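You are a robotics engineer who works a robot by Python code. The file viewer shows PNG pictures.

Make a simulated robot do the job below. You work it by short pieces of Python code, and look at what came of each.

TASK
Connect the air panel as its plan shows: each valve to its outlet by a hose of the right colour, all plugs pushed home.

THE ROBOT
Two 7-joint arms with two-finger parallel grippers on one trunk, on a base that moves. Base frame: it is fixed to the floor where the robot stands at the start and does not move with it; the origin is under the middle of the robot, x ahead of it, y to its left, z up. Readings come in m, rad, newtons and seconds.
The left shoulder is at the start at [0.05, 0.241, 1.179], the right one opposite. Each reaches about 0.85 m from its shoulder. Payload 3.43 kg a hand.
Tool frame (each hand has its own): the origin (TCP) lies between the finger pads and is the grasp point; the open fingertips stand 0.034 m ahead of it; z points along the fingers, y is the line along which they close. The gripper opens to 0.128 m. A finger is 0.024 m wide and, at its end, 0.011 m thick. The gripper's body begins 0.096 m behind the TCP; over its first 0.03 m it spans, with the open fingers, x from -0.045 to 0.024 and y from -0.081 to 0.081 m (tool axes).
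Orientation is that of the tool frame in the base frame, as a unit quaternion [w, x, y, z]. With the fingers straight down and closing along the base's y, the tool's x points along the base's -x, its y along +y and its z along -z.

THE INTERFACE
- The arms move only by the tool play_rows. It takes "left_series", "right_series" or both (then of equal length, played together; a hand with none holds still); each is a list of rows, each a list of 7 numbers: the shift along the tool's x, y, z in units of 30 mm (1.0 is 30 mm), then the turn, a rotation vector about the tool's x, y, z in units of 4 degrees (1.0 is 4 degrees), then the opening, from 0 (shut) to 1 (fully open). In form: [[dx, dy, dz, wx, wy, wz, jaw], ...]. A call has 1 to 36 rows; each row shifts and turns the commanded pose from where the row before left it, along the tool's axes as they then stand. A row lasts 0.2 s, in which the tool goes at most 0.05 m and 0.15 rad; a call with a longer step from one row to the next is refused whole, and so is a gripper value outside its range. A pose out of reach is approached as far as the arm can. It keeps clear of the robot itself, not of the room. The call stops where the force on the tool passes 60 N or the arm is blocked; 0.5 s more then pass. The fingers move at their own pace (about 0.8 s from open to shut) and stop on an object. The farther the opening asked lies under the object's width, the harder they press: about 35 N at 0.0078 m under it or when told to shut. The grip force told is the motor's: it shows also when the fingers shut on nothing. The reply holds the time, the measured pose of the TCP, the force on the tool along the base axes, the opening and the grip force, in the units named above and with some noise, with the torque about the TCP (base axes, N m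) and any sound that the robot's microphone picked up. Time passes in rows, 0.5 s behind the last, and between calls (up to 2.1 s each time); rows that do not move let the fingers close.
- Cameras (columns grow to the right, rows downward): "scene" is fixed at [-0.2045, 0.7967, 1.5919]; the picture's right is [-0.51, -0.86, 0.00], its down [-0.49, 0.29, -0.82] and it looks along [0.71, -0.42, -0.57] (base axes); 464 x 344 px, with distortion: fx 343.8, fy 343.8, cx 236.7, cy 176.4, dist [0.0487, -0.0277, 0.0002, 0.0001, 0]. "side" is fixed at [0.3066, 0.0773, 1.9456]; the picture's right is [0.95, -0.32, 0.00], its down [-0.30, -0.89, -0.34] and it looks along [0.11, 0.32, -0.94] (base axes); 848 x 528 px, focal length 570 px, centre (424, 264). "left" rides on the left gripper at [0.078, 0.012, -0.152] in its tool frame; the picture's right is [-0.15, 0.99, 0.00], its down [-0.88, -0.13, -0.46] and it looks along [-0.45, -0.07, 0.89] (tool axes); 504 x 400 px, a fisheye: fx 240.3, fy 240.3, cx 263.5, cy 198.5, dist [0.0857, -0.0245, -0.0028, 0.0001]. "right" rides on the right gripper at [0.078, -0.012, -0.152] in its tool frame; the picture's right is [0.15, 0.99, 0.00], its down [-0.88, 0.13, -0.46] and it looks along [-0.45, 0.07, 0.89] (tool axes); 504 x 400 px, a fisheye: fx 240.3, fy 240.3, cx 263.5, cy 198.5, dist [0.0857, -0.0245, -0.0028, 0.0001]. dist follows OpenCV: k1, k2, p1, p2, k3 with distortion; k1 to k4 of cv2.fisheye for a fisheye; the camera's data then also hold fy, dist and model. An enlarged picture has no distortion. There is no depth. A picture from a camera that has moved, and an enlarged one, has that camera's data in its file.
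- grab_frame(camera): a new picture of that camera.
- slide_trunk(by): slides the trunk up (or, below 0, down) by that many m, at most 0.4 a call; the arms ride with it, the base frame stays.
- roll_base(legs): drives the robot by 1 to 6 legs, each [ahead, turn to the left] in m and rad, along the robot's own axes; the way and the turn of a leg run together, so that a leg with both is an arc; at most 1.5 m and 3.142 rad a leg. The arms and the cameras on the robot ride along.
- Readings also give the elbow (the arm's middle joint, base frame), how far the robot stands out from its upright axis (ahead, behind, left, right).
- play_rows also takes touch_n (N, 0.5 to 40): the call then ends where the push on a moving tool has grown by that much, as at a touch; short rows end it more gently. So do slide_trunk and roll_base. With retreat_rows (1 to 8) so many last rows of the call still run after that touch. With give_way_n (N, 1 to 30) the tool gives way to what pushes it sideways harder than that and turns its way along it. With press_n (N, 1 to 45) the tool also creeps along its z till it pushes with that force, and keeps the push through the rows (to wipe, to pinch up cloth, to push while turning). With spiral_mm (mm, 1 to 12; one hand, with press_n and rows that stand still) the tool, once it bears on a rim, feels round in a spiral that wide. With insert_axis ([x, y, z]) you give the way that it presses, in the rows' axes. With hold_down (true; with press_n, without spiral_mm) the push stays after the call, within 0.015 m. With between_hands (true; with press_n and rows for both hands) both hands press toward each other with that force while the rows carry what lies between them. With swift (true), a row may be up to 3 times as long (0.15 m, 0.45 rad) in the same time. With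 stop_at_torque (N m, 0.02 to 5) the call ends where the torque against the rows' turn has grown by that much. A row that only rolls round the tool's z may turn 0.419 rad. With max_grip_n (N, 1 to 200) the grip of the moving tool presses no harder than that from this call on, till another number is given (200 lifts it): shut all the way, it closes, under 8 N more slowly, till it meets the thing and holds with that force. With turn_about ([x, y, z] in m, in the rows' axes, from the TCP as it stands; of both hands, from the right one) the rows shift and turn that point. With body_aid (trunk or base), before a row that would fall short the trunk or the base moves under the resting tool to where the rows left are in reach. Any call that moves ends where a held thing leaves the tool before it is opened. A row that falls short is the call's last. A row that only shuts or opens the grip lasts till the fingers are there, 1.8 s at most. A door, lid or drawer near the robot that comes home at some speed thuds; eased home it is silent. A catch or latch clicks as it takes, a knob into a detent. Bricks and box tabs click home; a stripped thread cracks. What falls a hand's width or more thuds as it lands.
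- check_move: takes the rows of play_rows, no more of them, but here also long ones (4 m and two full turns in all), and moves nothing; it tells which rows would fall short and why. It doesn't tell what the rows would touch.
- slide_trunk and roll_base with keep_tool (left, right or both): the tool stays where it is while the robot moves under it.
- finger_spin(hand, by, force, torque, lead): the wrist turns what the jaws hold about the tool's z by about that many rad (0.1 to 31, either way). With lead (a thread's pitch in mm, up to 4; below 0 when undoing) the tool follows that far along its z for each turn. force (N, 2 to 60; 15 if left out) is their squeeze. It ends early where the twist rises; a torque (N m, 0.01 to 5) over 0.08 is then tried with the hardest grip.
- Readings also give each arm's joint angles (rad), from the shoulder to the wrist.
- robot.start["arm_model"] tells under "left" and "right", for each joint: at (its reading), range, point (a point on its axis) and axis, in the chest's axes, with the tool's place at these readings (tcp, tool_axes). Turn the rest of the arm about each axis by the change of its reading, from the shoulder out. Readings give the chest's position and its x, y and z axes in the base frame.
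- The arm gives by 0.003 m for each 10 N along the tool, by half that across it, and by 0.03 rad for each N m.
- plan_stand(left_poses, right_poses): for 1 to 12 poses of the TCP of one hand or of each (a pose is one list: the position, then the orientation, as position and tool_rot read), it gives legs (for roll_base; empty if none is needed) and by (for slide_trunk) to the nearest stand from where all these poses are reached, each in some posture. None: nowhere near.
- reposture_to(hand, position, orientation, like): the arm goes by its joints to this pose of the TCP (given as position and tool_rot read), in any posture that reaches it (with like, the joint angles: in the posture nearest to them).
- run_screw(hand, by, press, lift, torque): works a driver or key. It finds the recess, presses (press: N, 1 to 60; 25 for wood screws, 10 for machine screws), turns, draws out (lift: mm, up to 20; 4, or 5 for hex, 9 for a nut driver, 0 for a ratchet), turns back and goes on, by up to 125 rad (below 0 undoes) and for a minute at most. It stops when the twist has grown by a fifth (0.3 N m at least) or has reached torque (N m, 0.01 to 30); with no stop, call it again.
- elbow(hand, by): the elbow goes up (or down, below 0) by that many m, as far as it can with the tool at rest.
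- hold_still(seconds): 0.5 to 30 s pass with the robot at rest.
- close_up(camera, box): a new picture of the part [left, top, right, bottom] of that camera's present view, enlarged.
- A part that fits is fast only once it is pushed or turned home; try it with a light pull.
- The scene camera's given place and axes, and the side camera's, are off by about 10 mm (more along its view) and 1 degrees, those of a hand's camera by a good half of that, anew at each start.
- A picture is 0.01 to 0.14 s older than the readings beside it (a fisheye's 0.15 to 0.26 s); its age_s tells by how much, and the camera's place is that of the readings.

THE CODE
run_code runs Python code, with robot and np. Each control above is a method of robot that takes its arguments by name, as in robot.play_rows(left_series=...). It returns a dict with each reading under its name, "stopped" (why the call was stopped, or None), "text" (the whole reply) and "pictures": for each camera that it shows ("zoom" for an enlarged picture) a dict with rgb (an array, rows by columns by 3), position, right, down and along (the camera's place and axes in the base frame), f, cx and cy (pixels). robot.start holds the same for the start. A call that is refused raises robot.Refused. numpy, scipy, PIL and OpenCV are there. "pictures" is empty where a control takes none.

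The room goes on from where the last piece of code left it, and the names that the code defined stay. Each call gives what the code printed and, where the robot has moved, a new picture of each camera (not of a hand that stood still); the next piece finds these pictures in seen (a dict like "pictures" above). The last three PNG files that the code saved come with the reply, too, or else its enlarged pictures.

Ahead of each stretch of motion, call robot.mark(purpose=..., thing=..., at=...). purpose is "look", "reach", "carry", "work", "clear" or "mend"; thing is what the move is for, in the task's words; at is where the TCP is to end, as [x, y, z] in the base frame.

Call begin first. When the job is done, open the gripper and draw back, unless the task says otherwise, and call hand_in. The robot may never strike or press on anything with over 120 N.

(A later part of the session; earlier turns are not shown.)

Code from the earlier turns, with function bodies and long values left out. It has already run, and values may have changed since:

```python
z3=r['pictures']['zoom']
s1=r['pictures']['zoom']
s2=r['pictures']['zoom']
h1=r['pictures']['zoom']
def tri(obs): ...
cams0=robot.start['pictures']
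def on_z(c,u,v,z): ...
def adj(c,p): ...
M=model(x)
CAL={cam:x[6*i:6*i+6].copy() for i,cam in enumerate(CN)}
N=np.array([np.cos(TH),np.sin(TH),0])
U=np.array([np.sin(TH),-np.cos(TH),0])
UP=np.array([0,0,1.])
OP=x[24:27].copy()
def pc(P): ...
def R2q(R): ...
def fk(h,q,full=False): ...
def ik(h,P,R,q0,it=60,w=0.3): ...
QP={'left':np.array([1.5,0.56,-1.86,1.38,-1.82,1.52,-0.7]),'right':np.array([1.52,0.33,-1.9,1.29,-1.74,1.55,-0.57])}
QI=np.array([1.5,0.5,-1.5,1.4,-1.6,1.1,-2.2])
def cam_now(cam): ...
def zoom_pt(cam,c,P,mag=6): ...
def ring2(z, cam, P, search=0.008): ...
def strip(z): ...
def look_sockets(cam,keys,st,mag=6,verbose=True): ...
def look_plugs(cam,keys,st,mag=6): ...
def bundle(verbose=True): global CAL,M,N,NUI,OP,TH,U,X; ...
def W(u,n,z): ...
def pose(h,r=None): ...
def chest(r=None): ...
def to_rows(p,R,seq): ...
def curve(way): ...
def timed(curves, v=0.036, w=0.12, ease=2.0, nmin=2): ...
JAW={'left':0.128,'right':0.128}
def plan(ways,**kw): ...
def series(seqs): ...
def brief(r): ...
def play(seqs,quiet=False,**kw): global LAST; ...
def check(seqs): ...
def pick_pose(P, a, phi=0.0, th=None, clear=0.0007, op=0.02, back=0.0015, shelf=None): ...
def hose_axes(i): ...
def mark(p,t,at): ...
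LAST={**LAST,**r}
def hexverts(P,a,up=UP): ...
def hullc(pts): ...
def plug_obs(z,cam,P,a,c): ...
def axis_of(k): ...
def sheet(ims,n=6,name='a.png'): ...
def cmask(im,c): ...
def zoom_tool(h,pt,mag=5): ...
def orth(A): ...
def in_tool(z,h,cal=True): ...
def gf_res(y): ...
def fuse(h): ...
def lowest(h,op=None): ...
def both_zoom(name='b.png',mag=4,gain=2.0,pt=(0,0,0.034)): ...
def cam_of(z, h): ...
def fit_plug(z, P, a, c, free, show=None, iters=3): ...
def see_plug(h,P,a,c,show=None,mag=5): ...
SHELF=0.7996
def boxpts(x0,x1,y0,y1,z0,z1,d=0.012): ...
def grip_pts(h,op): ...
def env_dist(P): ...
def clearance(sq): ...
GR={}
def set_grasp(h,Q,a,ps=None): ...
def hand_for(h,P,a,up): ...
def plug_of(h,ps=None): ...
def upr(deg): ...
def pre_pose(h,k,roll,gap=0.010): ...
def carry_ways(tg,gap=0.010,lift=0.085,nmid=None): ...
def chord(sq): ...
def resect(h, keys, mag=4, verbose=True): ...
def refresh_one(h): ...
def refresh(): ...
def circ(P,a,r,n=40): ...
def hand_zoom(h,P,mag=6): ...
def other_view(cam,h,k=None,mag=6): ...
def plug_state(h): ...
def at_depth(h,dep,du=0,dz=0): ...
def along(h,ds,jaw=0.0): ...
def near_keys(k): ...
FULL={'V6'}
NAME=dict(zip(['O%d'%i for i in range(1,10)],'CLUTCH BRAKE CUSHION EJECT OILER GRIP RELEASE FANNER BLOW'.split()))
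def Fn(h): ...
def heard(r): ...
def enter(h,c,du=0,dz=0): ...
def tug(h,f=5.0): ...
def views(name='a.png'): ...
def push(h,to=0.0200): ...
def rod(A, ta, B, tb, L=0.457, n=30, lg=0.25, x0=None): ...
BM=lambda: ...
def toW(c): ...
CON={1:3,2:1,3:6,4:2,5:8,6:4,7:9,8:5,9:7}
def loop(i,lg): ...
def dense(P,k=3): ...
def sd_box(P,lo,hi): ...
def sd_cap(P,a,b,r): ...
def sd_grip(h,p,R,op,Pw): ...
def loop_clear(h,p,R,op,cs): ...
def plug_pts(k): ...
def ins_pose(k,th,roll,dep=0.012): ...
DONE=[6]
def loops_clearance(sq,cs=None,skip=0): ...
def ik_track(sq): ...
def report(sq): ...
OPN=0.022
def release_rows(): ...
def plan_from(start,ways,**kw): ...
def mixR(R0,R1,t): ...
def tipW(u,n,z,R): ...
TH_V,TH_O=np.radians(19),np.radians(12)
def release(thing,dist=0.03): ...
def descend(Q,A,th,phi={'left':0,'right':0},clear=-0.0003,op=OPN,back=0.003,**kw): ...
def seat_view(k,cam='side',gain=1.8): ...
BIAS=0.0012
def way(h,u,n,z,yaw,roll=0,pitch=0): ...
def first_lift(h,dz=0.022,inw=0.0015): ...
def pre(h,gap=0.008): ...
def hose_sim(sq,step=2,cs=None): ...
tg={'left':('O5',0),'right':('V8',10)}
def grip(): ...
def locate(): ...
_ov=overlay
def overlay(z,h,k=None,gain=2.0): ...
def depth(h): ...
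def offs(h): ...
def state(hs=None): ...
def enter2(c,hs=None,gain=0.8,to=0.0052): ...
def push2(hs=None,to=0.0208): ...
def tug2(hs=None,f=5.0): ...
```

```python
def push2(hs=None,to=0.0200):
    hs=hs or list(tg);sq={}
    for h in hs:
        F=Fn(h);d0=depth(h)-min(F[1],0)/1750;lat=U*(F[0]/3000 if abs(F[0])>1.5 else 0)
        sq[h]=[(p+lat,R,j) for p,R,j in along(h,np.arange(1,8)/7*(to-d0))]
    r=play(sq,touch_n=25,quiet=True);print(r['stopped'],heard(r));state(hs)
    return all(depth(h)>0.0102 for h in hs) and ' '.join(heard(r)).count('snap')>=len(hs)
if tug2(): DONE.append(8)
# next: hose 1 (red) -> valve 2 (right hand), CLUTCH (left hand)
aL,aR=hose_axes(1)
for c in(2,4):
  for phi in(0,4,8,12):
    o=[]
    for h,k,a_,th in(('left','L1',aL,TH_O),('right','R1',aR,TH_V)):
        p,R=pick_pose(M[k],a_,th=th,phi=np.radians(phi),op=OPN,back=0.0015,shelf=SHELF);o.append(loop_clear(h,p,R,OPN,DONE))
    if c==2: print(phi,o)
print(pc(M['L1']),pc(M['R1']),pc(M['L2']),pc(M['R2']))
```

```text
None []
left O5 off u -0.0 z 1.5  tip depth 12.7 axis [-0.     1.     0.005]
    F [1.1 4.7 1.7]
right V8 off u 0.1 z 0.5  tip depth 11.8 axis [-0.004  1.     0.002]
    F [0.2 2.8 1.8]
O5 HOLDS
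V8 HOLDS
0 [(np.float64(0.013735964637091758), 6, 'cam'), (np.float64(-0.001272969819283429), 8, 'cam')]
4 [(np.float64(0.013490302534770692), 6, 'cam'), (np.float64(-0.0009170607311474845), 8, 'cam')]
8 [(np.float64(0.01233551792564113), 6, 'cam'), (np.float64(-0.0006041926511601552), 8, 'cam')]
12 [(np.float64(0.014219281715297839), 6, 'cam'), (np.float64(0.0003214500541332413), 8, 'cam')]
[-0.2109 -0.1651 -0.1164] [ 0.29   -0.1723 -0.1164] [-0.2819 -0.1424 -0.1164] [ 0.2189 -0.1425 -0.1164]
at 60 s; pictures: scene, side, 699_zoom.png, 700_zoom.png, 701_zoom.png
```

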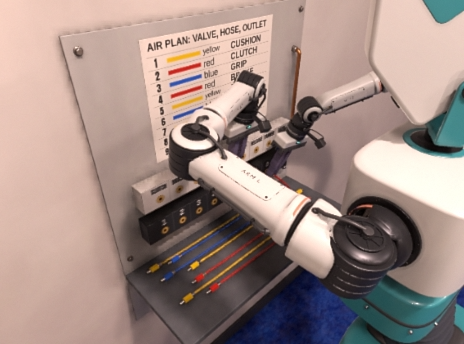

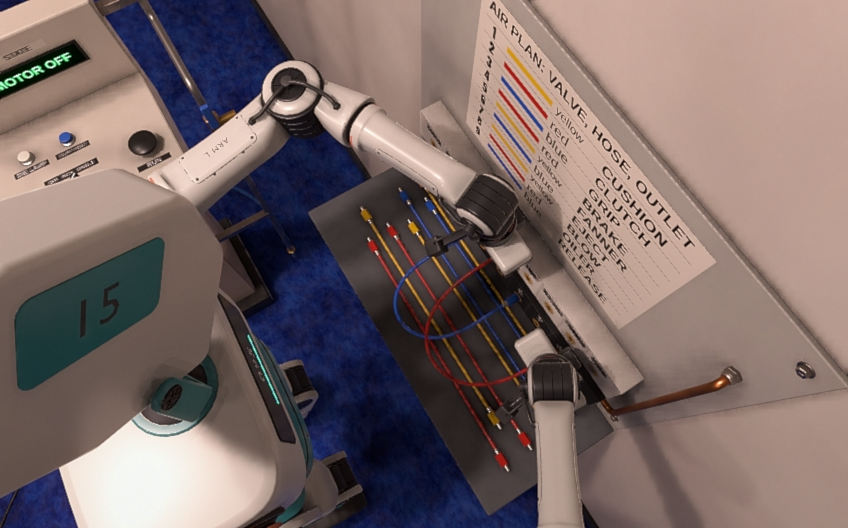

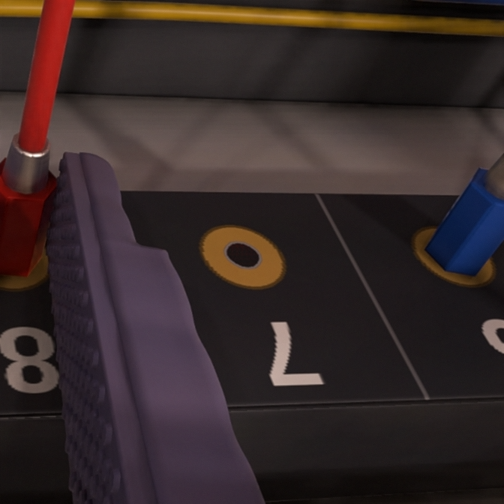

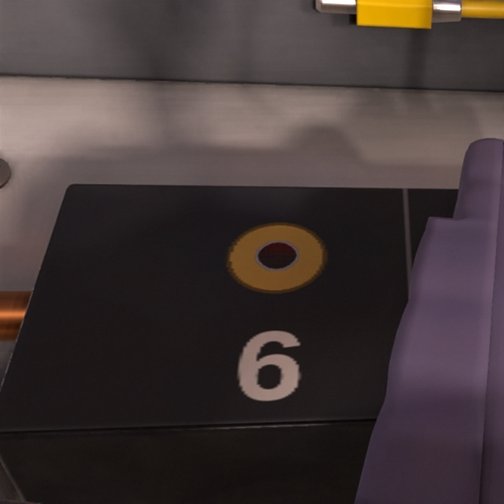

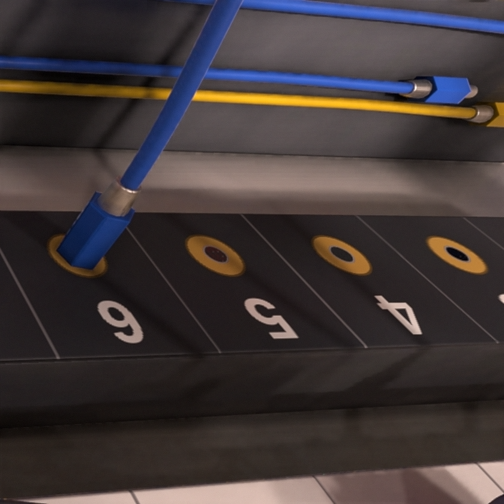

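```python
PIPE=np.array([0.097,0.858])
print('copper pipe',pc(tri([(adj(s2,CAL['side']),800,232),(adj(z3,CAL['scene']),350,168),(adj(h1,CAL['right']),126,374)])[0]),pc(tri([(adj(cams0['side'],CAL['side']),722,381),(adj(cams0['scene'],CAL['scene']),299,51)])[0]))
def env_dist(P):
    c=(P-OP)@np.c_[U,N,UP];d=[]
    for lo,hi in (((-.29,0,-.023),(.29,.04,.053)),((-.29,0,.083),(.29,.04,.157)),((-.6,.038,-1),(.6,.1,1)),((-.36,-.243,-.2),(.36,.04,SHELF-OP[2]-0.0015))):
        d.append(sd_box(c,lo,hi).min())
    d[2]=min(d[2],sd_box(c,(.29,.006,-.005),(.335,.04,.48)).min())
    return np.array(d)
cp,cR=chest()
for h,s,j in(('left','L',0),('right','R',1)):
  for i in(2,3,5,6,7,8):
    best=None
    for th in(0,-10,-20,-30,-40,-50,-60):
        for phi in(0,5,10,15,20,25,30,35):
            p,R=pick_pose(M[s+str(i)],hose_axes(i)[j],th=np.radians(th),phi=np.radians(phi),op=0.02,back=0,shelf=SHELF)
            f,b=grip_pts(h,0.02);e=min(env_dist(b@R.T+p).min(),env_dist(f@R.T+p)[:3].min());lc=loop_clear(h,p,R,0.02,list(CON))[0]
            if e>0.004 and lc>0.008:
                cost=phi*3-th
                if best is None or cost<best[0]: best=(cost,th,phi,e,lc,p,R)
                break
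    if best:
        p,R=best[5:];q,e,mg=ik(h,cR.T@(p-cp),cR.T@R,QP[h]);pts=cp+fk(h,q,True)[2]@cR.T
        fa=min(np.linalg.norm((pts[3]+(pts[5]-pts[3])*t)[:2]-PIPE) for t in np.linspace(0,1,9))
        print(s,i,'th',best[1],'phi',best[2],'env %.0f loops %.0f'%(best[3]*1e3,best[4]*1e3),'q',np.round(q,2),'mg %.2f'%mg,e<1e-3,'elbow',pts[3],'pipe %.3f'%fa)
    else: print(s,i,None)
```

```text
copper pipe [0.3166 0.0171 0.0086] [0.3204 0.0247 0.3727]
L 2 th -30 phi 0 env 83 loops 35 q [ 0.86  1.26 -1.28  1.64 -1.25  1.03 -1.38] mg 0.88 True elbow [0.0404 0.7755 1.1541] pipe 0.090
L 3 th -40 phi 0 env 46 loops 17 q [ 0.84  1.12 -1.25  1.51 -1.11  1.02 -1.47] mg 0.99 True elbow [0.0735 0.7613 1.1248] pipe 0.099
L 5 th -60 phi 0 env 14 loops 58 q [ 0.75  0.88 -1.1   1.02 -0.77  1.24 -1.88] mg 0.76 True elbow [0.1115 0.7261 1.0746] pipe 0.133
L 6 th -30 phi 0 env 19 loops 36 q [ 1.04  0.98 -1.32  1.21 -1.23  1.18 -1.49] mg 0.83 True elbow [0.1225 0.747  1.1308] pipe 0.114
L 7 th -50 phi 15 env 4 loops 51 q [ 0.78  0.91 -1.04  1.07 -0.94  1.08 -1.95] mg 0.92 True elbow [0.1126 0.7313 1.0848] pipe 0.128
L 8 th -20 phi 20 env 13 loops 18 q [ 1.    1.08 -1.33  1.48 -1.58  0.84 -1.29] mg 1.03 True elbow [0.0947 0.76   1.1393] pipe 0.098
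R 2 th -40 phi 0 env 75 loops 13 q [ 0.89  1.01 -1.28  1.55 -1.2   1.03 -1.4 ] mg 0.96 True elbow [ 0.2768 -0.2231  1.1125] pipe 0.995
R 3 th -30 phi 0 env 54 loops 36 q [ 1.01  1.   -1.34  1.44 -1.3   1.13 -1.37] mg 0.88 True elbow [ 0.2908 -0.2184  1.1291] pipe 1.024
R 5 th -30 phi 0 env 7 loops 55 q [ 1.1   0.85 -1.37  1.13 -1.24  1.23 -1.53] mg 0.78 True elbow [ 0.3237 -0.1811  1.1257] pipe 1.048
R 6 th -60 phi 0 env 12 loops 69 q [ 0.94  0.6  -1.19  0.62 -0.81  1.42 -1.96] mg 0.58 True elbow [ 0.3354 -0.1176  1.0717] pipe 1.004
R 7 th -10 phi 30 env 18 loops 9 q [ 1.03  0.94 -1.43  1.7  -2.19  0.82 -0.77] mg 0.68 True elbow [ 0.3019 -0.2053  1.1239] pipe 0.924
R 8 th -30 phi 35 env 9 loops 9 q [ 0.94  0.93 -1.37  1.57 -1.69  0.5  -1.31] mg 0.94 True elbow [ 0.2951 -0.2034  1.1071] pipe 0.950
at 60 s; pictures: none, as the robot has not moved
```

```python
def edge_pts():
    c=cam_now('side');out=[]
    sd0=adj(cams0['side'],CAL['side'])
    for uv in[(309,212),(497,512)]: out.append(pc(on_z(sd0,*uv,SHELF)))
    return out
print(edge_pts())
z=adj(s1,CAL['side']);print([pc(on_z(z,*uv,SHELF)) for uv in[(14,252),(176,527)]])
z=adj(h1,CAL['right']);print([pc(on_z(z,*uv,SHELF)) for uv in[(54,40),(450,3)]])
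zp=M['L1'][2]-OP[2]
for th in(12,19):
  for phi in(0,6,12):
    for h,s in(('left',-1),('right',1)):
        o=[]
        for uu in(0.19,0.22,0.25,0.28,0.31):
            p,R=pick_pose(toW([s*uu,-0.222,zp]),s*U,th=np.radians(th),phi=np.radians(phi),op=OPN,back=0.0015,shelf=SHELF)
            o.append('%.2f:'%uu+','.join('%d'%(loop_clear(h,p,R,OPN,[c])[0]*1000) for c in([1,2,3,4] if s<0 else[5,7,8,9])))
        print('th',th,'phi',phi,h[0],'  '.join(o))
```

```text
[array([-0.3568, -0.2446, -0.1237]), array([ 0.3615, -0.2302, -0.1237])]
[array([-0.355 , -0.244 , -0.1237]), array([-0.2   , -0.2448, -0.1237])]
[array([ 0.3538, -0.2488, -0.1237]), array([ 0.0127, -0.2494, -0.1237])]
th 12 phi 0 l 0.19:-24,-6,7,-23  0.22:-24,-13,24,-17  0.25:-12,-27,44,-7  0.28:-7,-33,67,-5  0.31:-7,-11,91,5
th 12 phi 0 r 0.19:-13,-16,-8,-24  0.22:0,-27,3,-24  0.25:3,-23,7,-12  0.28:12,-17,24,-7  0.31:27,-7,44,-7
th 12 phi 6 l 0.19:-25,-4,22,-25  0.22:-23,-12,36,-10  0.25:-9,-27,55,7  0.28:6,-17,76,10  0.31:8,1,99,21
th 12 phi 6 r 0.19:-17,-14,-3,-25  0.22:-3,-26,11,-23  0.25:20,-25,22,-9  0.28:28,-10,36,6  0.31:43,7,55,8
th 12 phi 12 l 0.19:-25,5,37,-23  0.22:-19,-9,49,-9  0.25:-5,-26,66,12  0.28:11,-18,86,26  0.31:24,0,109,37
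th 12 phi 12 r 0.19:-7,-12,2,-25  0.22:9,-25,21,-19  0.25:32,-23,37,-5  0.28:45,-9,49,11  0.31:59,12,66,24
th 19 phi 0 l 0.19:-16,7,3,-27  0.22:-27,-13,10,-27  0.25:-22,-21,27,-14  0.28:-9,-26,49,-7  0.31:-7,-31,72,-3
th 19 phi 0 r 0.19:-19,-12,-15,-16  0.22:-10,-24,-7,-27  0.25:3,-27,3,-22  0.28:4,-27,10,-9  0.31:15,-14,27,-7
th 19 phi 6 l 0.19:-13,9,19,-26  0.22:-27,-10,24,-17  0.25:-19,-20,39,-2  0.28:-5,-26,59,8  0.31:8,-15,81,11
th 19 phi 6 r 0.19:-23,-7,-12,-13  0.22:-9,-22,-2,-27  0.25:4,-26,19,-19  0.28:21,-17,24,-5  0.31:30,-2,39,8
th 19 phi 12 l 0.19:-13,14,31,-26  0.22:-27,0,38,-20  0.25:-16,-18,51,-6  0.28:-1,-27,69,17  0.31:18,-11,90,28
th 19 phi 12 r 0.19:-15,-4,-8,-13  0.22:-4,-19,7,-27  0.25:13,-26,31,-16  0.28:36,-20,38,-1  0.31:47,-6,51,18
at 60 s; pictures: none, as the robot has not moved
```

```python
TH_V=np.radians(18.5)
aL,aR=hose_axes(1);HA={'left':aL,'right':aR};HT={'left':TH_O,'right':TH_V};OPN=0.021
def picks(Q,A,th,phi,op=None,back=0.0015,clear=0): return {h:pick_pose(Q[h],A[h],th=th[h],phi=np.radians(phi[h]),op=op or OPN,back=back,shelf=SHELF,clear=clear) for h in Q}
PK_=picks({'left':M['L1'],'right':M['R1']},HA,HT,{'left':0,'right':0})
def after_release(dist=0.03):
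    return {h:[(pose(h)[0]-pose(h)[1][:,2]*(dist[h] if isinstance(dist,dict) else dist),pose(h)[1],OPN)] for h in('left','right')}
def tw(h,u,n,z,t,R0,R1,j=None): R=mixR(R0,R1,t);return (tipW(u,n,z,R),R,j or OPN)
st0=after_release()
RL0,RR0=pose('left')[1],pose('right')[1];RL1,RR1=PK_['left'][1],PK_['right'][1]
ways={'left':[tw('left',-0.11,-0.07,0.15,0.3,RL0,RL1),tw('left',-0.235,-0.14,0.03,0.85,RL0,RL1),tw('left',-0.215,-0.164,-0.075,1,RL0,RL1),(PK_['left'][0]+UP*0.016,RL1,OPN)],
      'right':[tw('right',0.25,-0.075,0.035,0.3,RR0,RR1),tw('right',0.305,-0.15,-0.01,0.85,RR0,RR1),tw('right',0.293,-0.171,-0.075,1,RR0,RR1),(PK_['right'][0]+UP*0.016,RR1,OPN)]}
sq=plan_from(st0,ways);clearance(sq);loops_clearance(sq);ik_track(sq)
for roll in(10,15,20,25):
    p,R=ins_pose('V2',18.5,roll);q,e,mg=ik('right',cR.T@(p-cp),cR.T@R,QI);print(roll,loop_clear('right',p,R,0.0145,DONE),np.round(q,2),e,mg)
```

```text
left min clearance mm finger-panel, finger-shelf, body: [12.4 17.5 44. ] rows [ 0 18  0]
right min clearance mm finger-panel, finger-shelf, body: [16.5 17.5 25.8] rows [ 0 18  0]
hand-hand mm 91 row 0 of 19
left loops mm: 19 21 29 33 34 39 49 61 75 90 102 112 107 83 51 24 8 1(6cam) 4(6cam)
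right loops mm: 20 22 29 35 44 52 61 68 75 82 90 97 101 102 89 66 42 21 12
left min joint margin 0.42 end q [ 1.46  0.75 -1.91  1.95 -1.87  1.42 -0.27]
right min joint margin 0.42 end q [ 1.45  0.72 -1.91  1.88 -1.92  1.51 -0.37]
10 (np.float64(0.025361143275724283), 6, 'body') [ 1.5  -0.4  -1.67  0.78 -1.8   1.19 -1.93] 3.553889092242123e-16 0.004171889125524353
15 (np.float64(0.01519448403010452), 6, 'body') [ 1.5  -0.31 -1.66  0.91 -1.8   1.11 -1.87] 5.782466170062757e-16 0.09630673586085847
20 (np.float64(0.0031654990428454976), 6, 'body') [ 1.48 -0.22 -1.66  1.01 -1.81  1.04 -1.83] 3.5106325073250984e-16 0.1771238941629042
25 (np.float64(-0.009299282659994492), 6, 'body') [ 1.46 -0.15 -1.65  1.1  -1.82  0.95 -1.8 ] 3.7076360990786723e-16 0.2497099654150198
at 60 s; pictures: none, as the robot has not moved
```

```python
ways['left'][2]=tw('left',-0.228,-0.164,-0.07,1,RL0,RL1);ways['left'][3]=(PK_['left'][0]+UP*0.016-U*0.005,RL1,OPN)
release('red hose')
sq=plan(ways);loops_clearance(sq)
mark('reach','red hose',PK_['left'][0]);r=play(sq,quiet=True);refresh();print(r['stopped'],heard(r),LAST['left_elbow'])
def see2(Q,A,c):
    sh=[];o={h:see_plug(h,Q[h],A[h],c,sh) for h in Q};sheet(sh,2);return o
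Q=see2({'left':M['L1'],'right':M['R1']},HA,'red')
```

```text
released None [] [0.1 0.6 0.5] [ 0.2 -0.5 -1. ] 0.0215 0.0216
left loops mm: 20 28 33 34 39 49 61 75 90 102 112 107 83 53 30 19 9 8
right loops mm: 21 28 35 44 52 61 68 75 82 90 97 101 102 87 63 37 19 12
None [] [0.1978, 0.7156, 1.191]
left plug moved by [ 2.  -0.8  0. ] score 0.132
right plug moved by [-2.5 -1.1  0. ] score 0.159
at 66 s; pictures: scene, right, left, side, a.png
```

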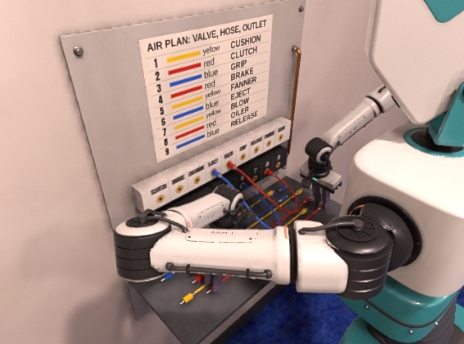

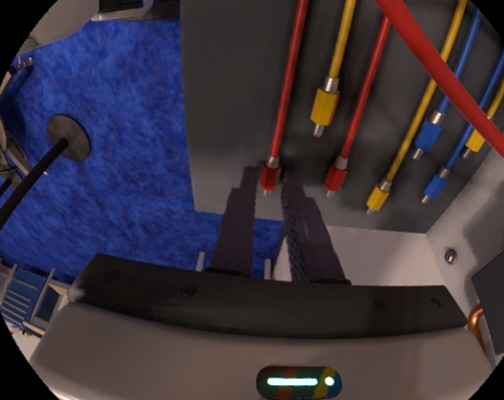

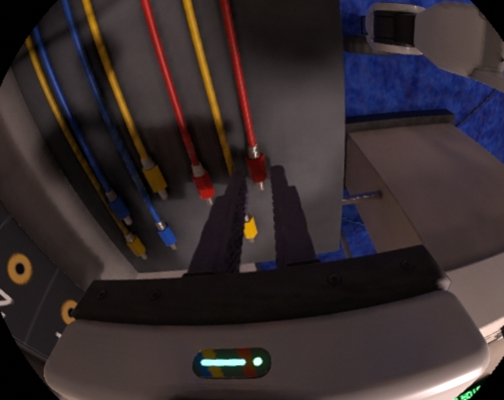

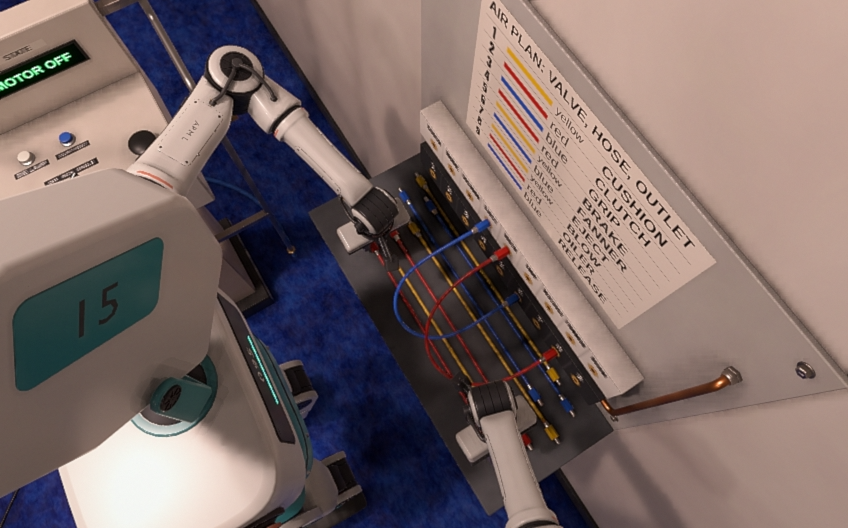

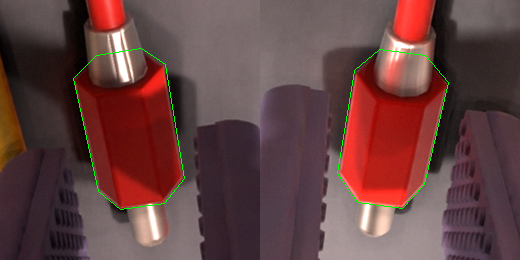

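```python
Qm={h:(Q[h]*0.5+M[k]*0.5)+N*((Q[h]-M[k])@N)*0.5 for h,k in(('left','L1'),('right','R1'))}
descend(Qm,HA,HT,clear=-0.002,op=OPN,back=0.002)
Q=see2({'left':M['L1'],'right':M['R1']},HA,'red')
for h in Q: set_grasp(h,Q[h],HA[h])
```

```text
left lowest mm over shelf 3.8 F [-2.3 -3.8 14.1]
right lowest mm over shelf 0.8 F [-0.8 -0.1 -0.3]
None []
left plug moved by [ 2.5 -1.4  0. ] score 0.122
right plug moved by [-1.2 -0.5  0. ] score 0.122
left plug in tool mm [-1.6406  0.388  33.5619] axis [-0.9773 -0.0016  0.2117] lean 12.220458285070995
right plug in tool mm [-1.4718 -0.1764 31.8425] axis [-0.9491  0.0019  0.315 ] lean 18.35802561596558
at 68 s; pictures: scene, right, left, side, a.png
```

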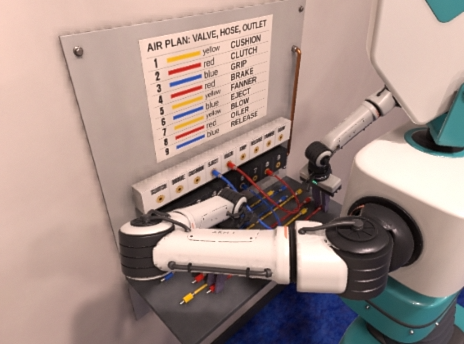

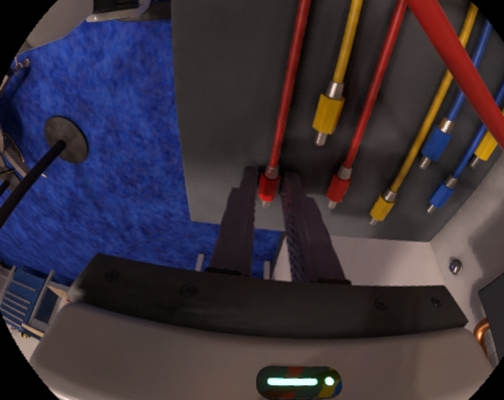

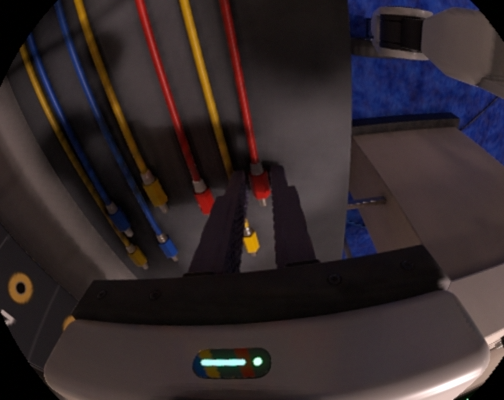

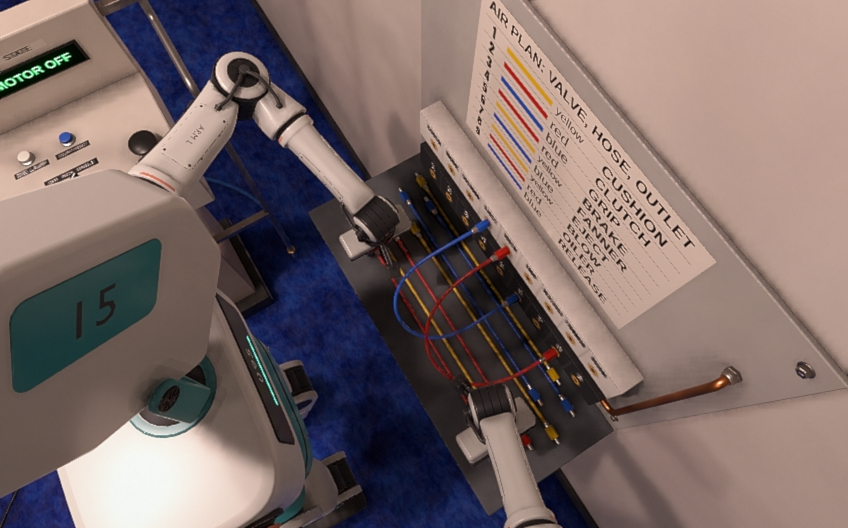

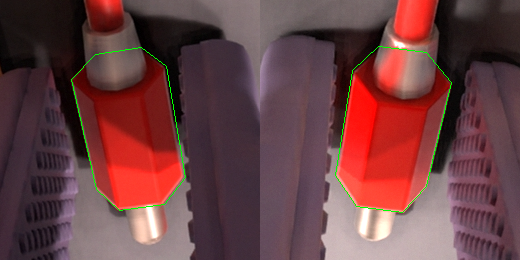

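```python
mark('mend','red hose',pose('left')[0]-UP*0.004)
p,R=pose('left');p2,R2=pose('right')
dl=[UP*0.0045-N*0.0004]*2+[UP*0.003-N*0.0007,UP*0.0015-N*0.0007,UP*0.0005-N*0.0007]
sq={'left':[(p+d,R,j) for d,j in zip(dl,[OPN,0.017,0.017,0.017,0.017])],'right':[(p2-UP*d,R2,OPN) for d in(0,0,0.0005,0.001,0.0015)]}
r=play(sq,quiet=True);refresh()
for h in HA: print(h,'lowest mm over shelf %.1f'%((lowest(h)-SHELF)*1000),'F',np.round(Fn(h),1),LAST[h+'_opening'])
Q=see2({'left':M['L1'],'right':M['R1']},HA,'red')
for h in Q: set_grasp(h,Q[h],HA[h])
```

```text
left lowest mm over shelf -0.8 F [-0.4  0.7  0.9] 0.0173
right lowest mm over shelf 1.2 F [ 1.9 -0.   5. ] 0.0216
left plug moved by [ 2.7 -0.2  0. ] score 0.122
right plug moved by [-0.5 -0.6  0. ] score 0.133
left plug in tool mm [-1.652  -0.2847 28.7264] axis [-0.9776  0.0043  0.2106] lean 12.159883798596374
right plug in tool mm [-2.8108 -1.9094 32.6471] axis [-0.9484  0.0023  0.317 ] lean 18.484116449071767
at 69 s; pictures: scene, left, side, a.png
```

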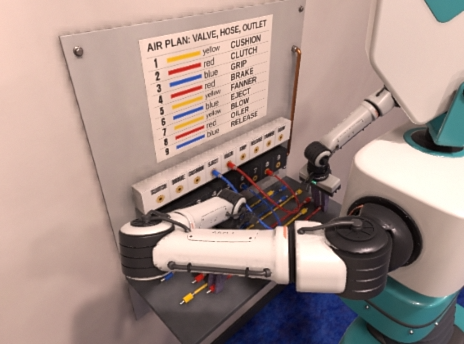

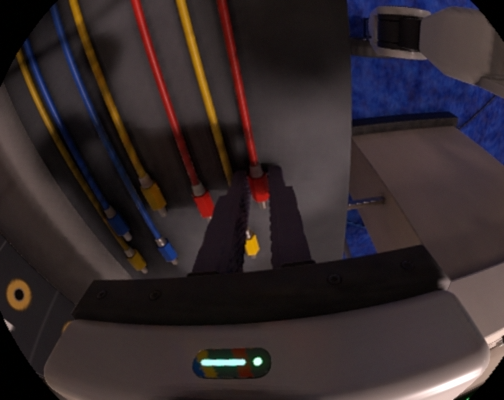

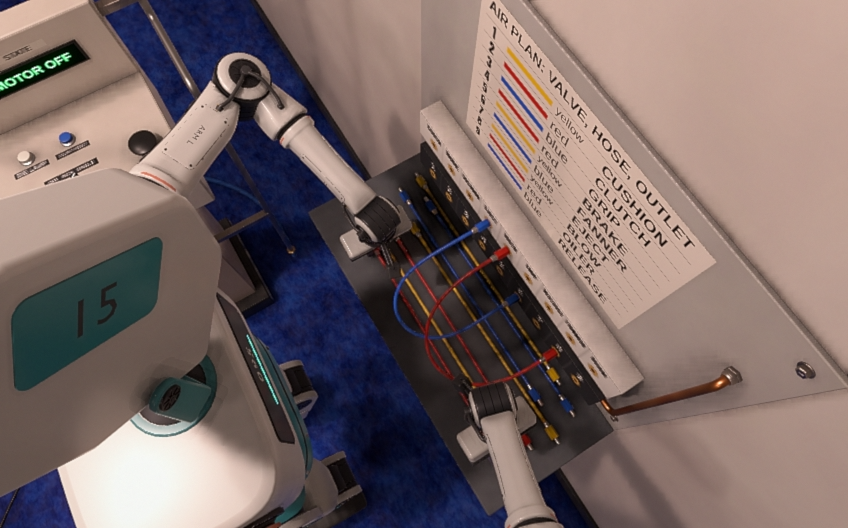

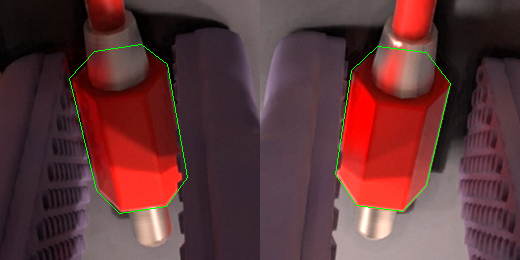

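```python
sdn=adj(cam_now('side'),CAL['side'])
for uv,z in(((275,400),1.22),((305,450),0.9),((305,450),1.0)): print(pc(on_z(sdn,*uv,z)))
set_grasp('left',Q['left']+aL*0.0016-UP*0.001,aL);set_grasp('right',Q['right']+aR*0.0012+UP*0.0003,aR)
tg={'left':('O1',-22),'right':('V2',17)}
ways={'left':[first_lift('left'),way('left',-0.222,-0.195,-0.05,20),way('left',-0.25,-0.19,0.04,48),way('left',-0.29,-0.15,0.11,76,-8),way('left',-0.295,-0.10,0.12,88,-18),way('left',-0.25,-0.06,0.112,90,-22),pre('left')],
      'right':[first_lift('right'),way('right',0.265,-0.215,-0.05,20),way('right',0.18,-0.245,0.07,50),way('right',0.02,-0.21,0.125,78,5),way('right',-0.135,-0.155,0.085,90,12),way('right',-0.18,-0.07,0.005,90,17),pre('right')]}
sq=plan(ways,v=0.036,w=0.12);report(sq);chord(sq);hose_sim(sq,3)
```

```text
[ 0.0595 -0.4213  0.2967]
[ 0.0924 -0.4663 -0.0233]
[ 0.1045 -0.4508  0.0767]
left plug in tool mm [-3.0055 -0.2784 30.041 ] axis [-0.9776  0.0043  0.2106] lean 12.159883798596374
right plug in tool mm [-4.044  -1.9052 32.743 ] axis [-0.9484  0.0023  0.317 ] lean 18.484116449071767
left min clearance mm finger-panel, finger-shelf, body: [23.5  9.2 54.7] rows [24  0 24]
right min clearance mm finger-panel, finger-shelf, body: [25.1 11.3 33.1] rows [24  0 24]
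hand-hand mm 24 row 24 of 25
left loops mm: 6(6cam) 0(6cam) 18 38 59 81 89 98 111 129 150 173 193 202 205 206 207 208 209 204 192 178 164 155 153
right loops mm: 6(8cam) 24 31 48 62 76 77 73 71 68 63 58 53 51 47 30 17 20 43 49 44 18 11 10 10
left min joint margin 0.16 end q [ 1.57  1.13 -1.41  1.71 -1.37  1.33 -2.47]
right min joint margin 0.09 end q [ 1.53 -0.24 -1.73  1.07 -1.78  1.06 -1.75]
every row is in reach
slack mm [2, 4, 5, 4, 1, 0, -1, -2, -3, -3, -1, 2, 8, 18, 36, 56, 77, 98, 118, 136, 152, 161, 163, 165, 166]
2: low 29 front -218 near C8 97 [ 16 -38 -88]
5: low 86 front -274 near C6 82 [ -3 -62 -55]
8: low 152 front -320 near C8 94 [ 56 -64  42]
11: low 203 front -342 near C8 78 [ 28 -46  57]
14: low 223 front -349 near C6 67 [ 35 -22  53]
17: low 213 front -343 near C6 51 [-45 -22  10]
20: low 163 front -308 near C6 115 [-102   -1  -54]
23: low 111 front -252 near C6 160 [-115   13 -111]
24: low 110 front -244 near C6 160 [-117  -30 -106]
at 69 s; pictures: scene, side
```

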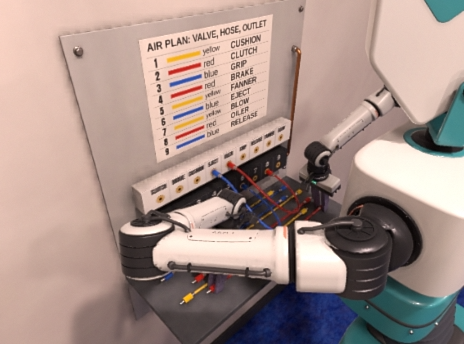

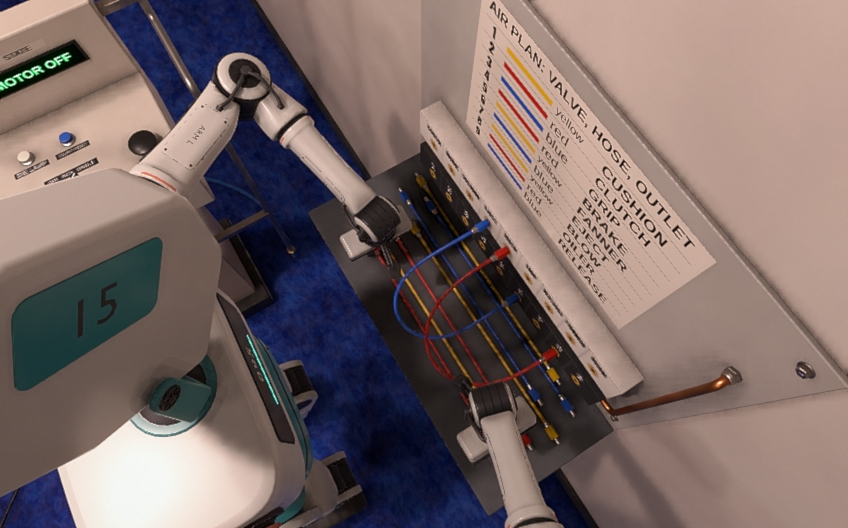

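```python
def unload(h):
    F=Fn(h)
    if F[2]>2: LAST[h+'_position']=pose(h)[0]-UP*F[2]/3000
def grip(lift_loaded=True):
    keep={h:pose(h) for h in('left','right')};sq={}
    for h in keep:
        p,R=keep[h];up=max(0,Fn(h)[2]-1.5)/3000;sq[h]=[(p+UP*up,R,JAW[h]),(p+UP*up,R,0.0),(p+UP*up,R,0.0)]
    if max(Fn(h)[2] for h in keep)<2.5: sq={h:s[1:] for h,s in sq.items()};sq={h:[keep[h]+(0.0,)]*2 for h in keep}
    r=play(sq,quiet=True)
    for h in keep: LAST[h+'_position']=keep[h][0];LAST[h+'_tool_rot']=R2q(keep[h][1]);LAST[h+'_fused']=LAST['time']
    print('grip',[(LAST[h+'_opening'],LAST[h+'_grip_force'],np.round(Fn(h),1)) for h in keep])
    return all(0.011<LAST[h+'_opening']<0.016 for h in keep)
for h in ways: p,R,j=ways[h][0];ways[h][0]=(p-U*0.008-N*0.004,R,j)
ways['left'][3]=way('left',-0.275,-0.15,0.11,76,-6);ways['left'][4]=way('left',-0.275,-0.10,0.12,88,-15)
mark('reach','red hose',pose('left')[0])
if grip():
    sq=plan(ways,v=0.036,w=0.12);clearance(sq)
    mark('carry','red hose',sq['right'][-1][0]);r=play(sq);print(LAST['left_elbow']);locate();views()
    sheet([other_view('left','right','V2'),other_view('scene','right','V2'),other_view('right','left','O1'),other_view('scene','left','O1')],4,'b.png')
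```

```text
grip [(0.0143, 34.9, array([-0.6, -0.3,  2.8])), (0.0145, 34.9, array([0.5, 1. , 2.4]))]
left min clearance mm finger-panel, finger-shelf, body: [23.5  8.4 54.7] rows [24  0 24]
right min clearance mm finger-panel, finger-shelf, body: [25.1 10.5 33.1] rows [24  0 24]
hand-hand mm 24 row 24 of 25
left rows 25 err mm [ 0.9 -1.6  1.1] rot deg [-0.04  0.04  0.05]
right rows 25 err mm [ 1.3  1.5 -1.1] rot deg [-0.15 -0.07  0.37]
t 76.2 stopped: None
  left pc [-249.8309  -43.9901  137.8202] F(u,n,z) [-0.6  0.1 -0.2] T [-0.01, -0.04, 0.01] open 0.0143 grip 35.2 q [ 1.78  1.14 -1.67  1.72 -1.29  1.24 -2.49]
  right pc [-169.9623  -45.6822   27.4202] F(u,n,z) [0.  0.2 0. ] T [-0.07, -0.05, 0.03] open 0.0145 grip 35.3 q [ 1.6  -0.26 -1.83  1.06 -1.67  0.99 -1.75]
  > left joints allow a turn about the tool's z of: [0.524, -5.585]
  > right joints allow a turn about the tool's z of: [4.887, -1.222]
[0.0998, 0.7689, 1.2524]
left resect ['O2', 'O3', 'V1'] shift mm [-1.61  0.22 -0.62] rot mrad [0.6 0.4 0.4] rms 0.11
left O1 off u -0.5 z 0.5  tip depth -8.8 axis [-0.     1.    -0.001]
right resect ['V1', 'V3', 'V4', 'V5'] shift mm [ 0.68 -0.54 -0.72] rot mrad [ 0.8  0.4 -1.3] rms 0.29
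right V2 off u 1.4 z -2.5  tip depth -6.9 axis [-0.004  1.    -0.006]
at 77 s; pictures: scene, right, left, side, a.png, b.png
```

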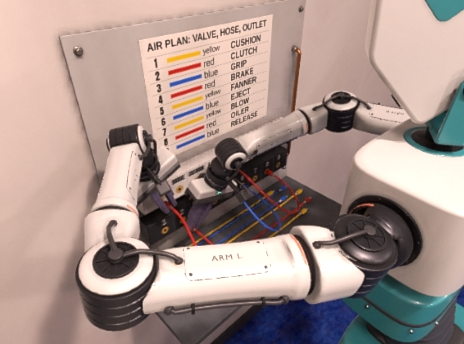

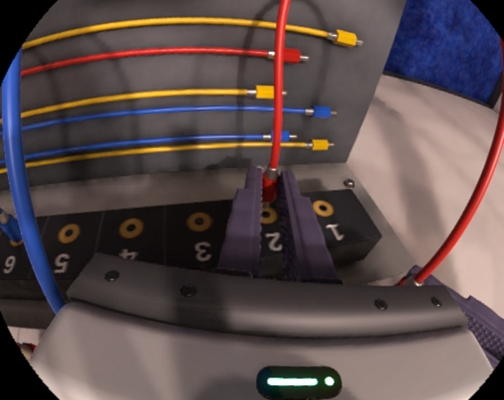

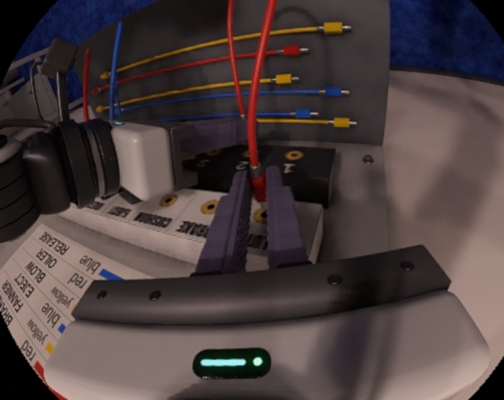

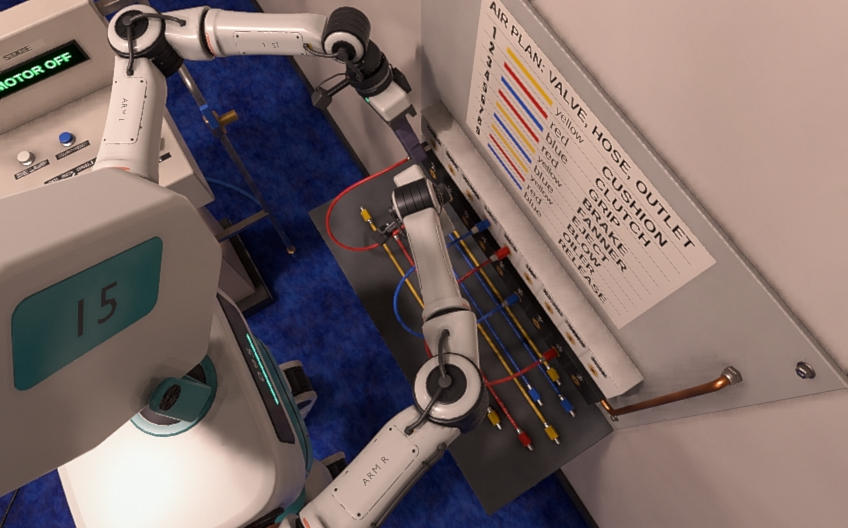

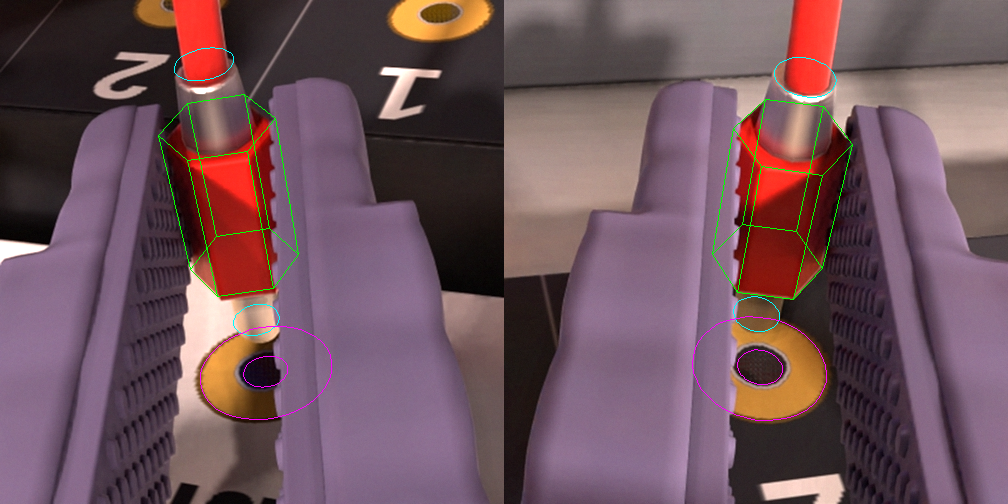

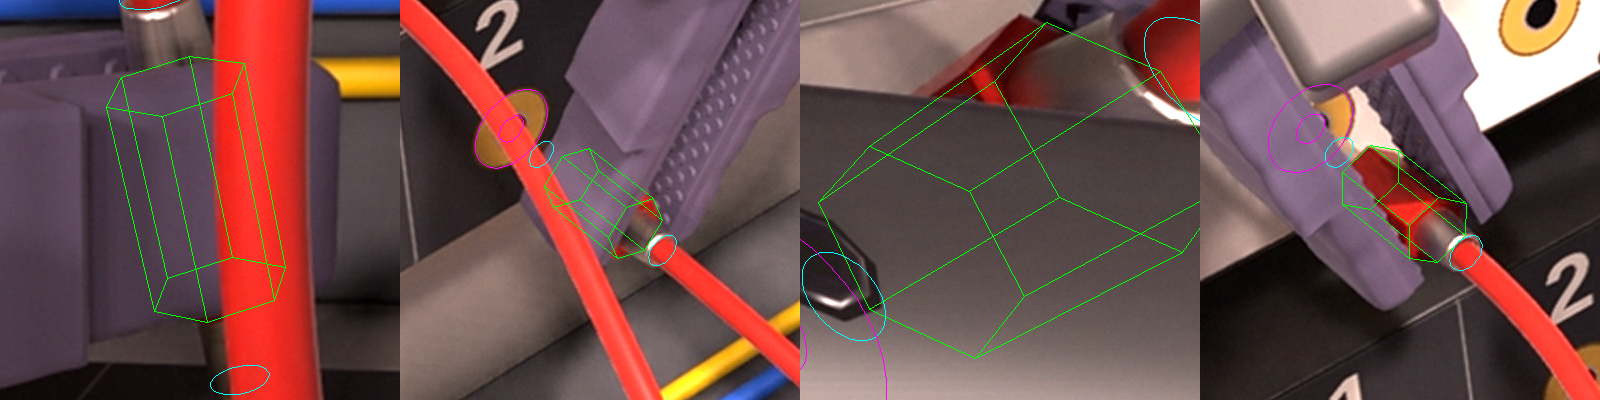

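```python
g,at=GR['left'];GR['left']=(g+np.array([-0.0006,0,0.0007]),at)
def enter_ok(hs=None): return all(depth(h)>0.002 for h in (hs or tg))
def plug_in(c):
    enter2(c,gain=0.85,to=0.0056)
    return enter_ok() and push2() and tug2()
ok=plug_in('red');print(ok);views()
```

```text
None []
left O1 off u -0.1 z 0.6  tip depth 3.7 axis [ 0.005  1.    -0.001]
    F [-0.1 -4.3  1.4]
right V2 off u 0.1 z 0.1  tip depth 3.3 axis [0.002 1.    0.004]
    F [ 0.  -0.7  1.4]
None ['heard: snap, snap']
left O1 off u 0.2 z 0.5  tip depth 12.3 axis [ 0.006  1.    -0.005]
    F [ -0.8 -10.7   2.1]
right V2 off u 0.1 z 0.5  tip depth 10.7 axis [ 0.     1.    -0.011]
    F [  2.8 -11.   -1. ]
None []
left O1 off u 0.2 z 0.2  tip depth 12.9 axis [-0.003  1.     0.013]
    F [1.  3.4 2.9]
right V2 off u 0.1 z 0.1  tip depth 13.8 axis [0.003 1.    0.006]
    F [-2.7  2.6 -0.1]
O1 HOLDS
V2 HOLDS
True
at 81 s; pictures: scene, right, left, side, a.png
```

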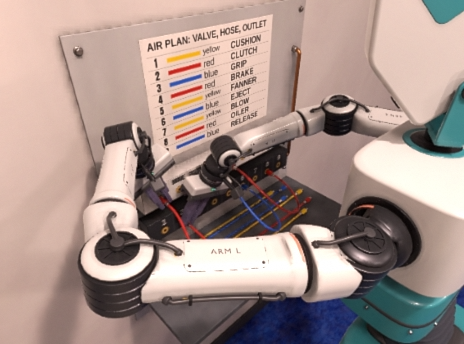

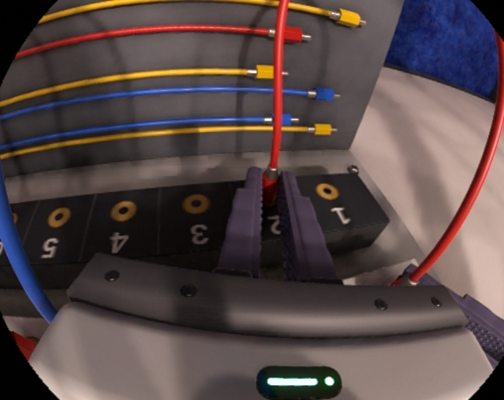

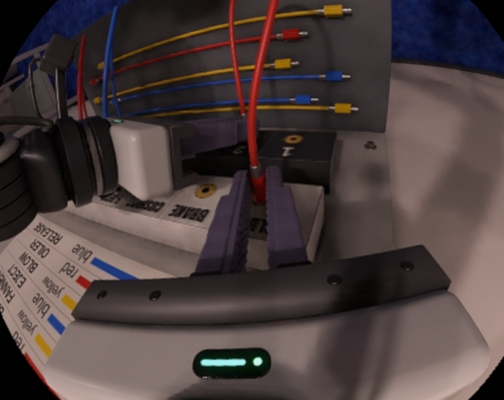

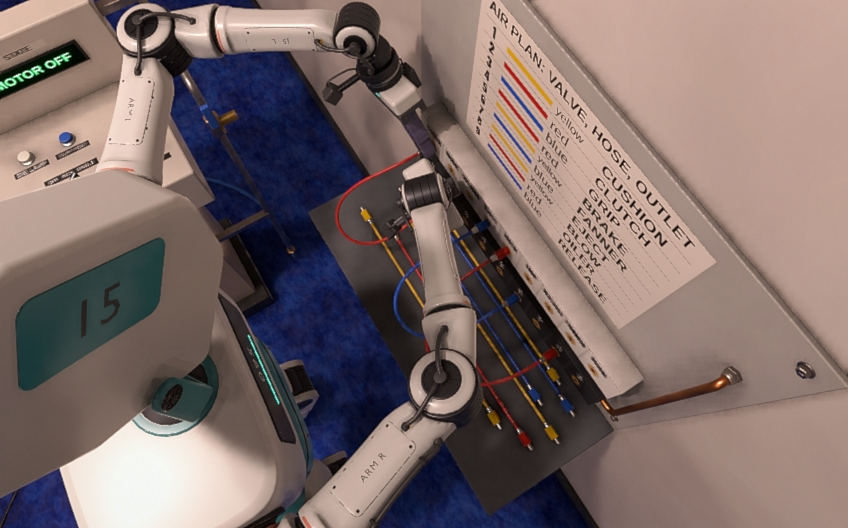

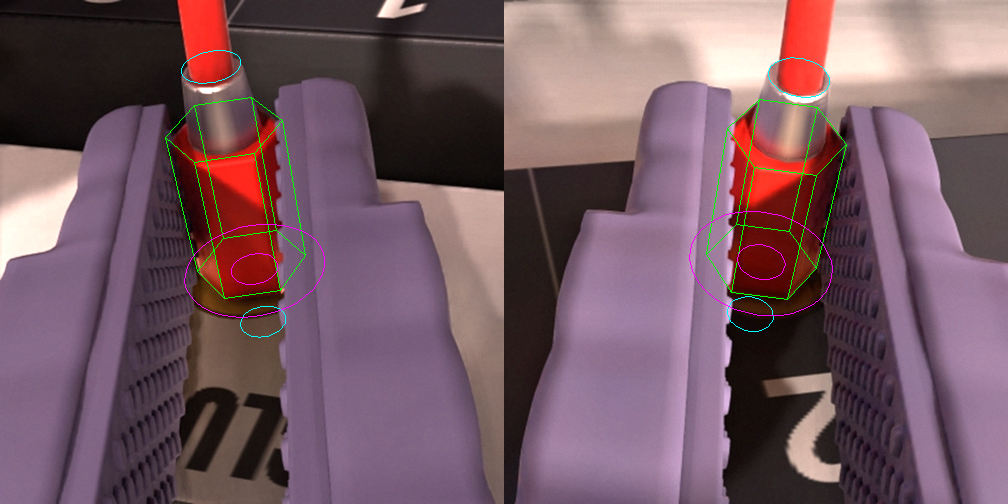

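```python
DONE.append(2)
i=2;aL,aR=hose_axes(i);HA={'left':aL,'right':aR};TH_O=np.radians(10)
for th in(-10,-15,-20,-25,-30):
    p,R=pick_pose(M['L2'],aL,th=np.radians(th),op=OPN,back=0.004,shelf=SHELF);print(th,loop_clear('left',p,R,OPN,DONE))
for th in(8,10,12):
    p,R=pick_pose(M['R2'],aR,th=np.radians(th),op=OPN,back=0.002,shelf=SHELF);print(th,[loop_clear('right',p+d,R,OPN,DONE) for d in(0*UP,UP*.03-N*.03,UP*.03-N*.06)])
HT={'left':np.radians(-27),'right':TH_O}
PK_={'left':pick_pose(M['L2'],aL,th=HT['left'],op=OPN,back=0.004,shelf=SHELF,clear=0),'right':pick_pose(M['R2'],aR,th=HT['right'],op=OPN,back=0.002,shelf=SHELF,clear=0)}
st0=after_release();RL0,RR0=pose('left')[1],pose('right')[1];RL1,RR1=PK_['left'][1],PK_['right'][1]
ways={'left':[tw('left',-0.285,-0.05,0.135,0.15,RL0,RL1),tw('left',-0.325,-0.10,0.07,0.5,RL0,RL1),tw('left',-0.315,-0.135,-0.02,0.85,RL0,RL1),tw('left',-0.295,-0.1424,-0.075,1,RL0,RL1),(PK_['left'][0]+UP*0.016,RL1,OPN)],
      'right':[tw('right',-0.135,-0.075,0.13,0.05,RR0,RR1),tw('right',0.02,-0.11,0.16,0.3,RR0,RR1),tw('right',0.225,-0.135,0.05,0.8,RR0,RR1),tw('right',0.228,-0.1425,-0.06,1,RR0,RR1),(PK_['right'][0]+UP*0.016,RR1,OPN)]}
sq=plan_from(st0,ways);clearance(sq);loops_clearance(sq);ik_track(sq)
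```

```text
-10 (np.float64(-0.006935255599774666), 2, 'stalk')
-15 (np.float64(-0.011128805354579864), 2, 'cam')
-20 (np.float64(-0.0006557588525379051), 2, 'cam')
-25 (np.float64(0.01571977842325692), 2, 'cam')
-30 (np.float64(0.031131748199373085), 2, 'cam')
8 [(np.float64(0.0024987531173240865), 8, 'body'), (np.float64(0.022163075728480995), 8, 'finger'), (np.float64(0.024759558802870577), 8, 'cam')]
10 [(np.float64(0.0007041987087811016), 8, 'body'), (np.float64(0.018366216622146315), 8, 'cam'), (np.float64(0.018269935737070964), 8, 'cam')]
12 [(np.float64(-0.0013678285539162035), 8, 'body'), (np.float64(0.011827358855600299), 8, 'cam'), (np.float64(0.011686595697790073), 8, 'cam')]
left min clearance mm finger-panel, finger-shelf, body: [10.  17.5 42.9] rows [ 0 22  0]
right min clearance mm finger-panel, finger-shelf, body: [12.9 17.5 21.9] rows [ 0 22  0]
hand-hand mm 41 row 0 of 23
left loops mm: 18 18 21 26 31 37 39 44 52 61 68 70 73 78 83 88 88 75 60 46 30 20 16
right loops mm: 10 15 36 54 57 44 29 35 46 49 54 64 86 106 93 80 64 44 35 29 24 14 8
left min joint margin 0.47 end q [ 1.08  1.28 -1.49  1.71 -1.29  1.02 -1.28]
right min joint margin 0.18 end q [ 1.48  0.59 -1.9   1.76 -1.8   1.38 -0.4 ]
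at 81 s; pictures: none, as the robot has not moved
```

```python
release('red hose')
sq=plan(ways);loops_clearance(sq);check(sq)
mark('reach','yellow hose',PK_['left'][0]);r=play(sq,quiet=True);refresh();print(r['stopped'],heard(r),LAST['left_elbow'],LAST['left_joint angles'])
Q=see2({'left':M['L2'],'right':M['R2']},HA,'yellow')
```

```text
released None [] [0.5 1.1 0.2] [-0.3  0.8  0.8] 0.0213 0.0213
left loops mm: 18 20 26 31 37 39 44 52 62 68 70 73 78 83 88 88 75 60 46 30 20 16
right loops mm: 16 38 54 57 43 29 35 46 49 54 64 86 106 92 80 64 44 35 29 24 14 8
every row is in reach
None [] [0.0633, 0.7751, 1.206] [1.517, 1.255, -2.025, 1.703, -1.138, 0.894, -1.34]
left plug moved by [0.4 0.2 0. ] score 0.211
right plug moved by [-2.7 -0.3  0. ] score 0.113
at 88 s; pictures: scene, right, left, side, a.png
```

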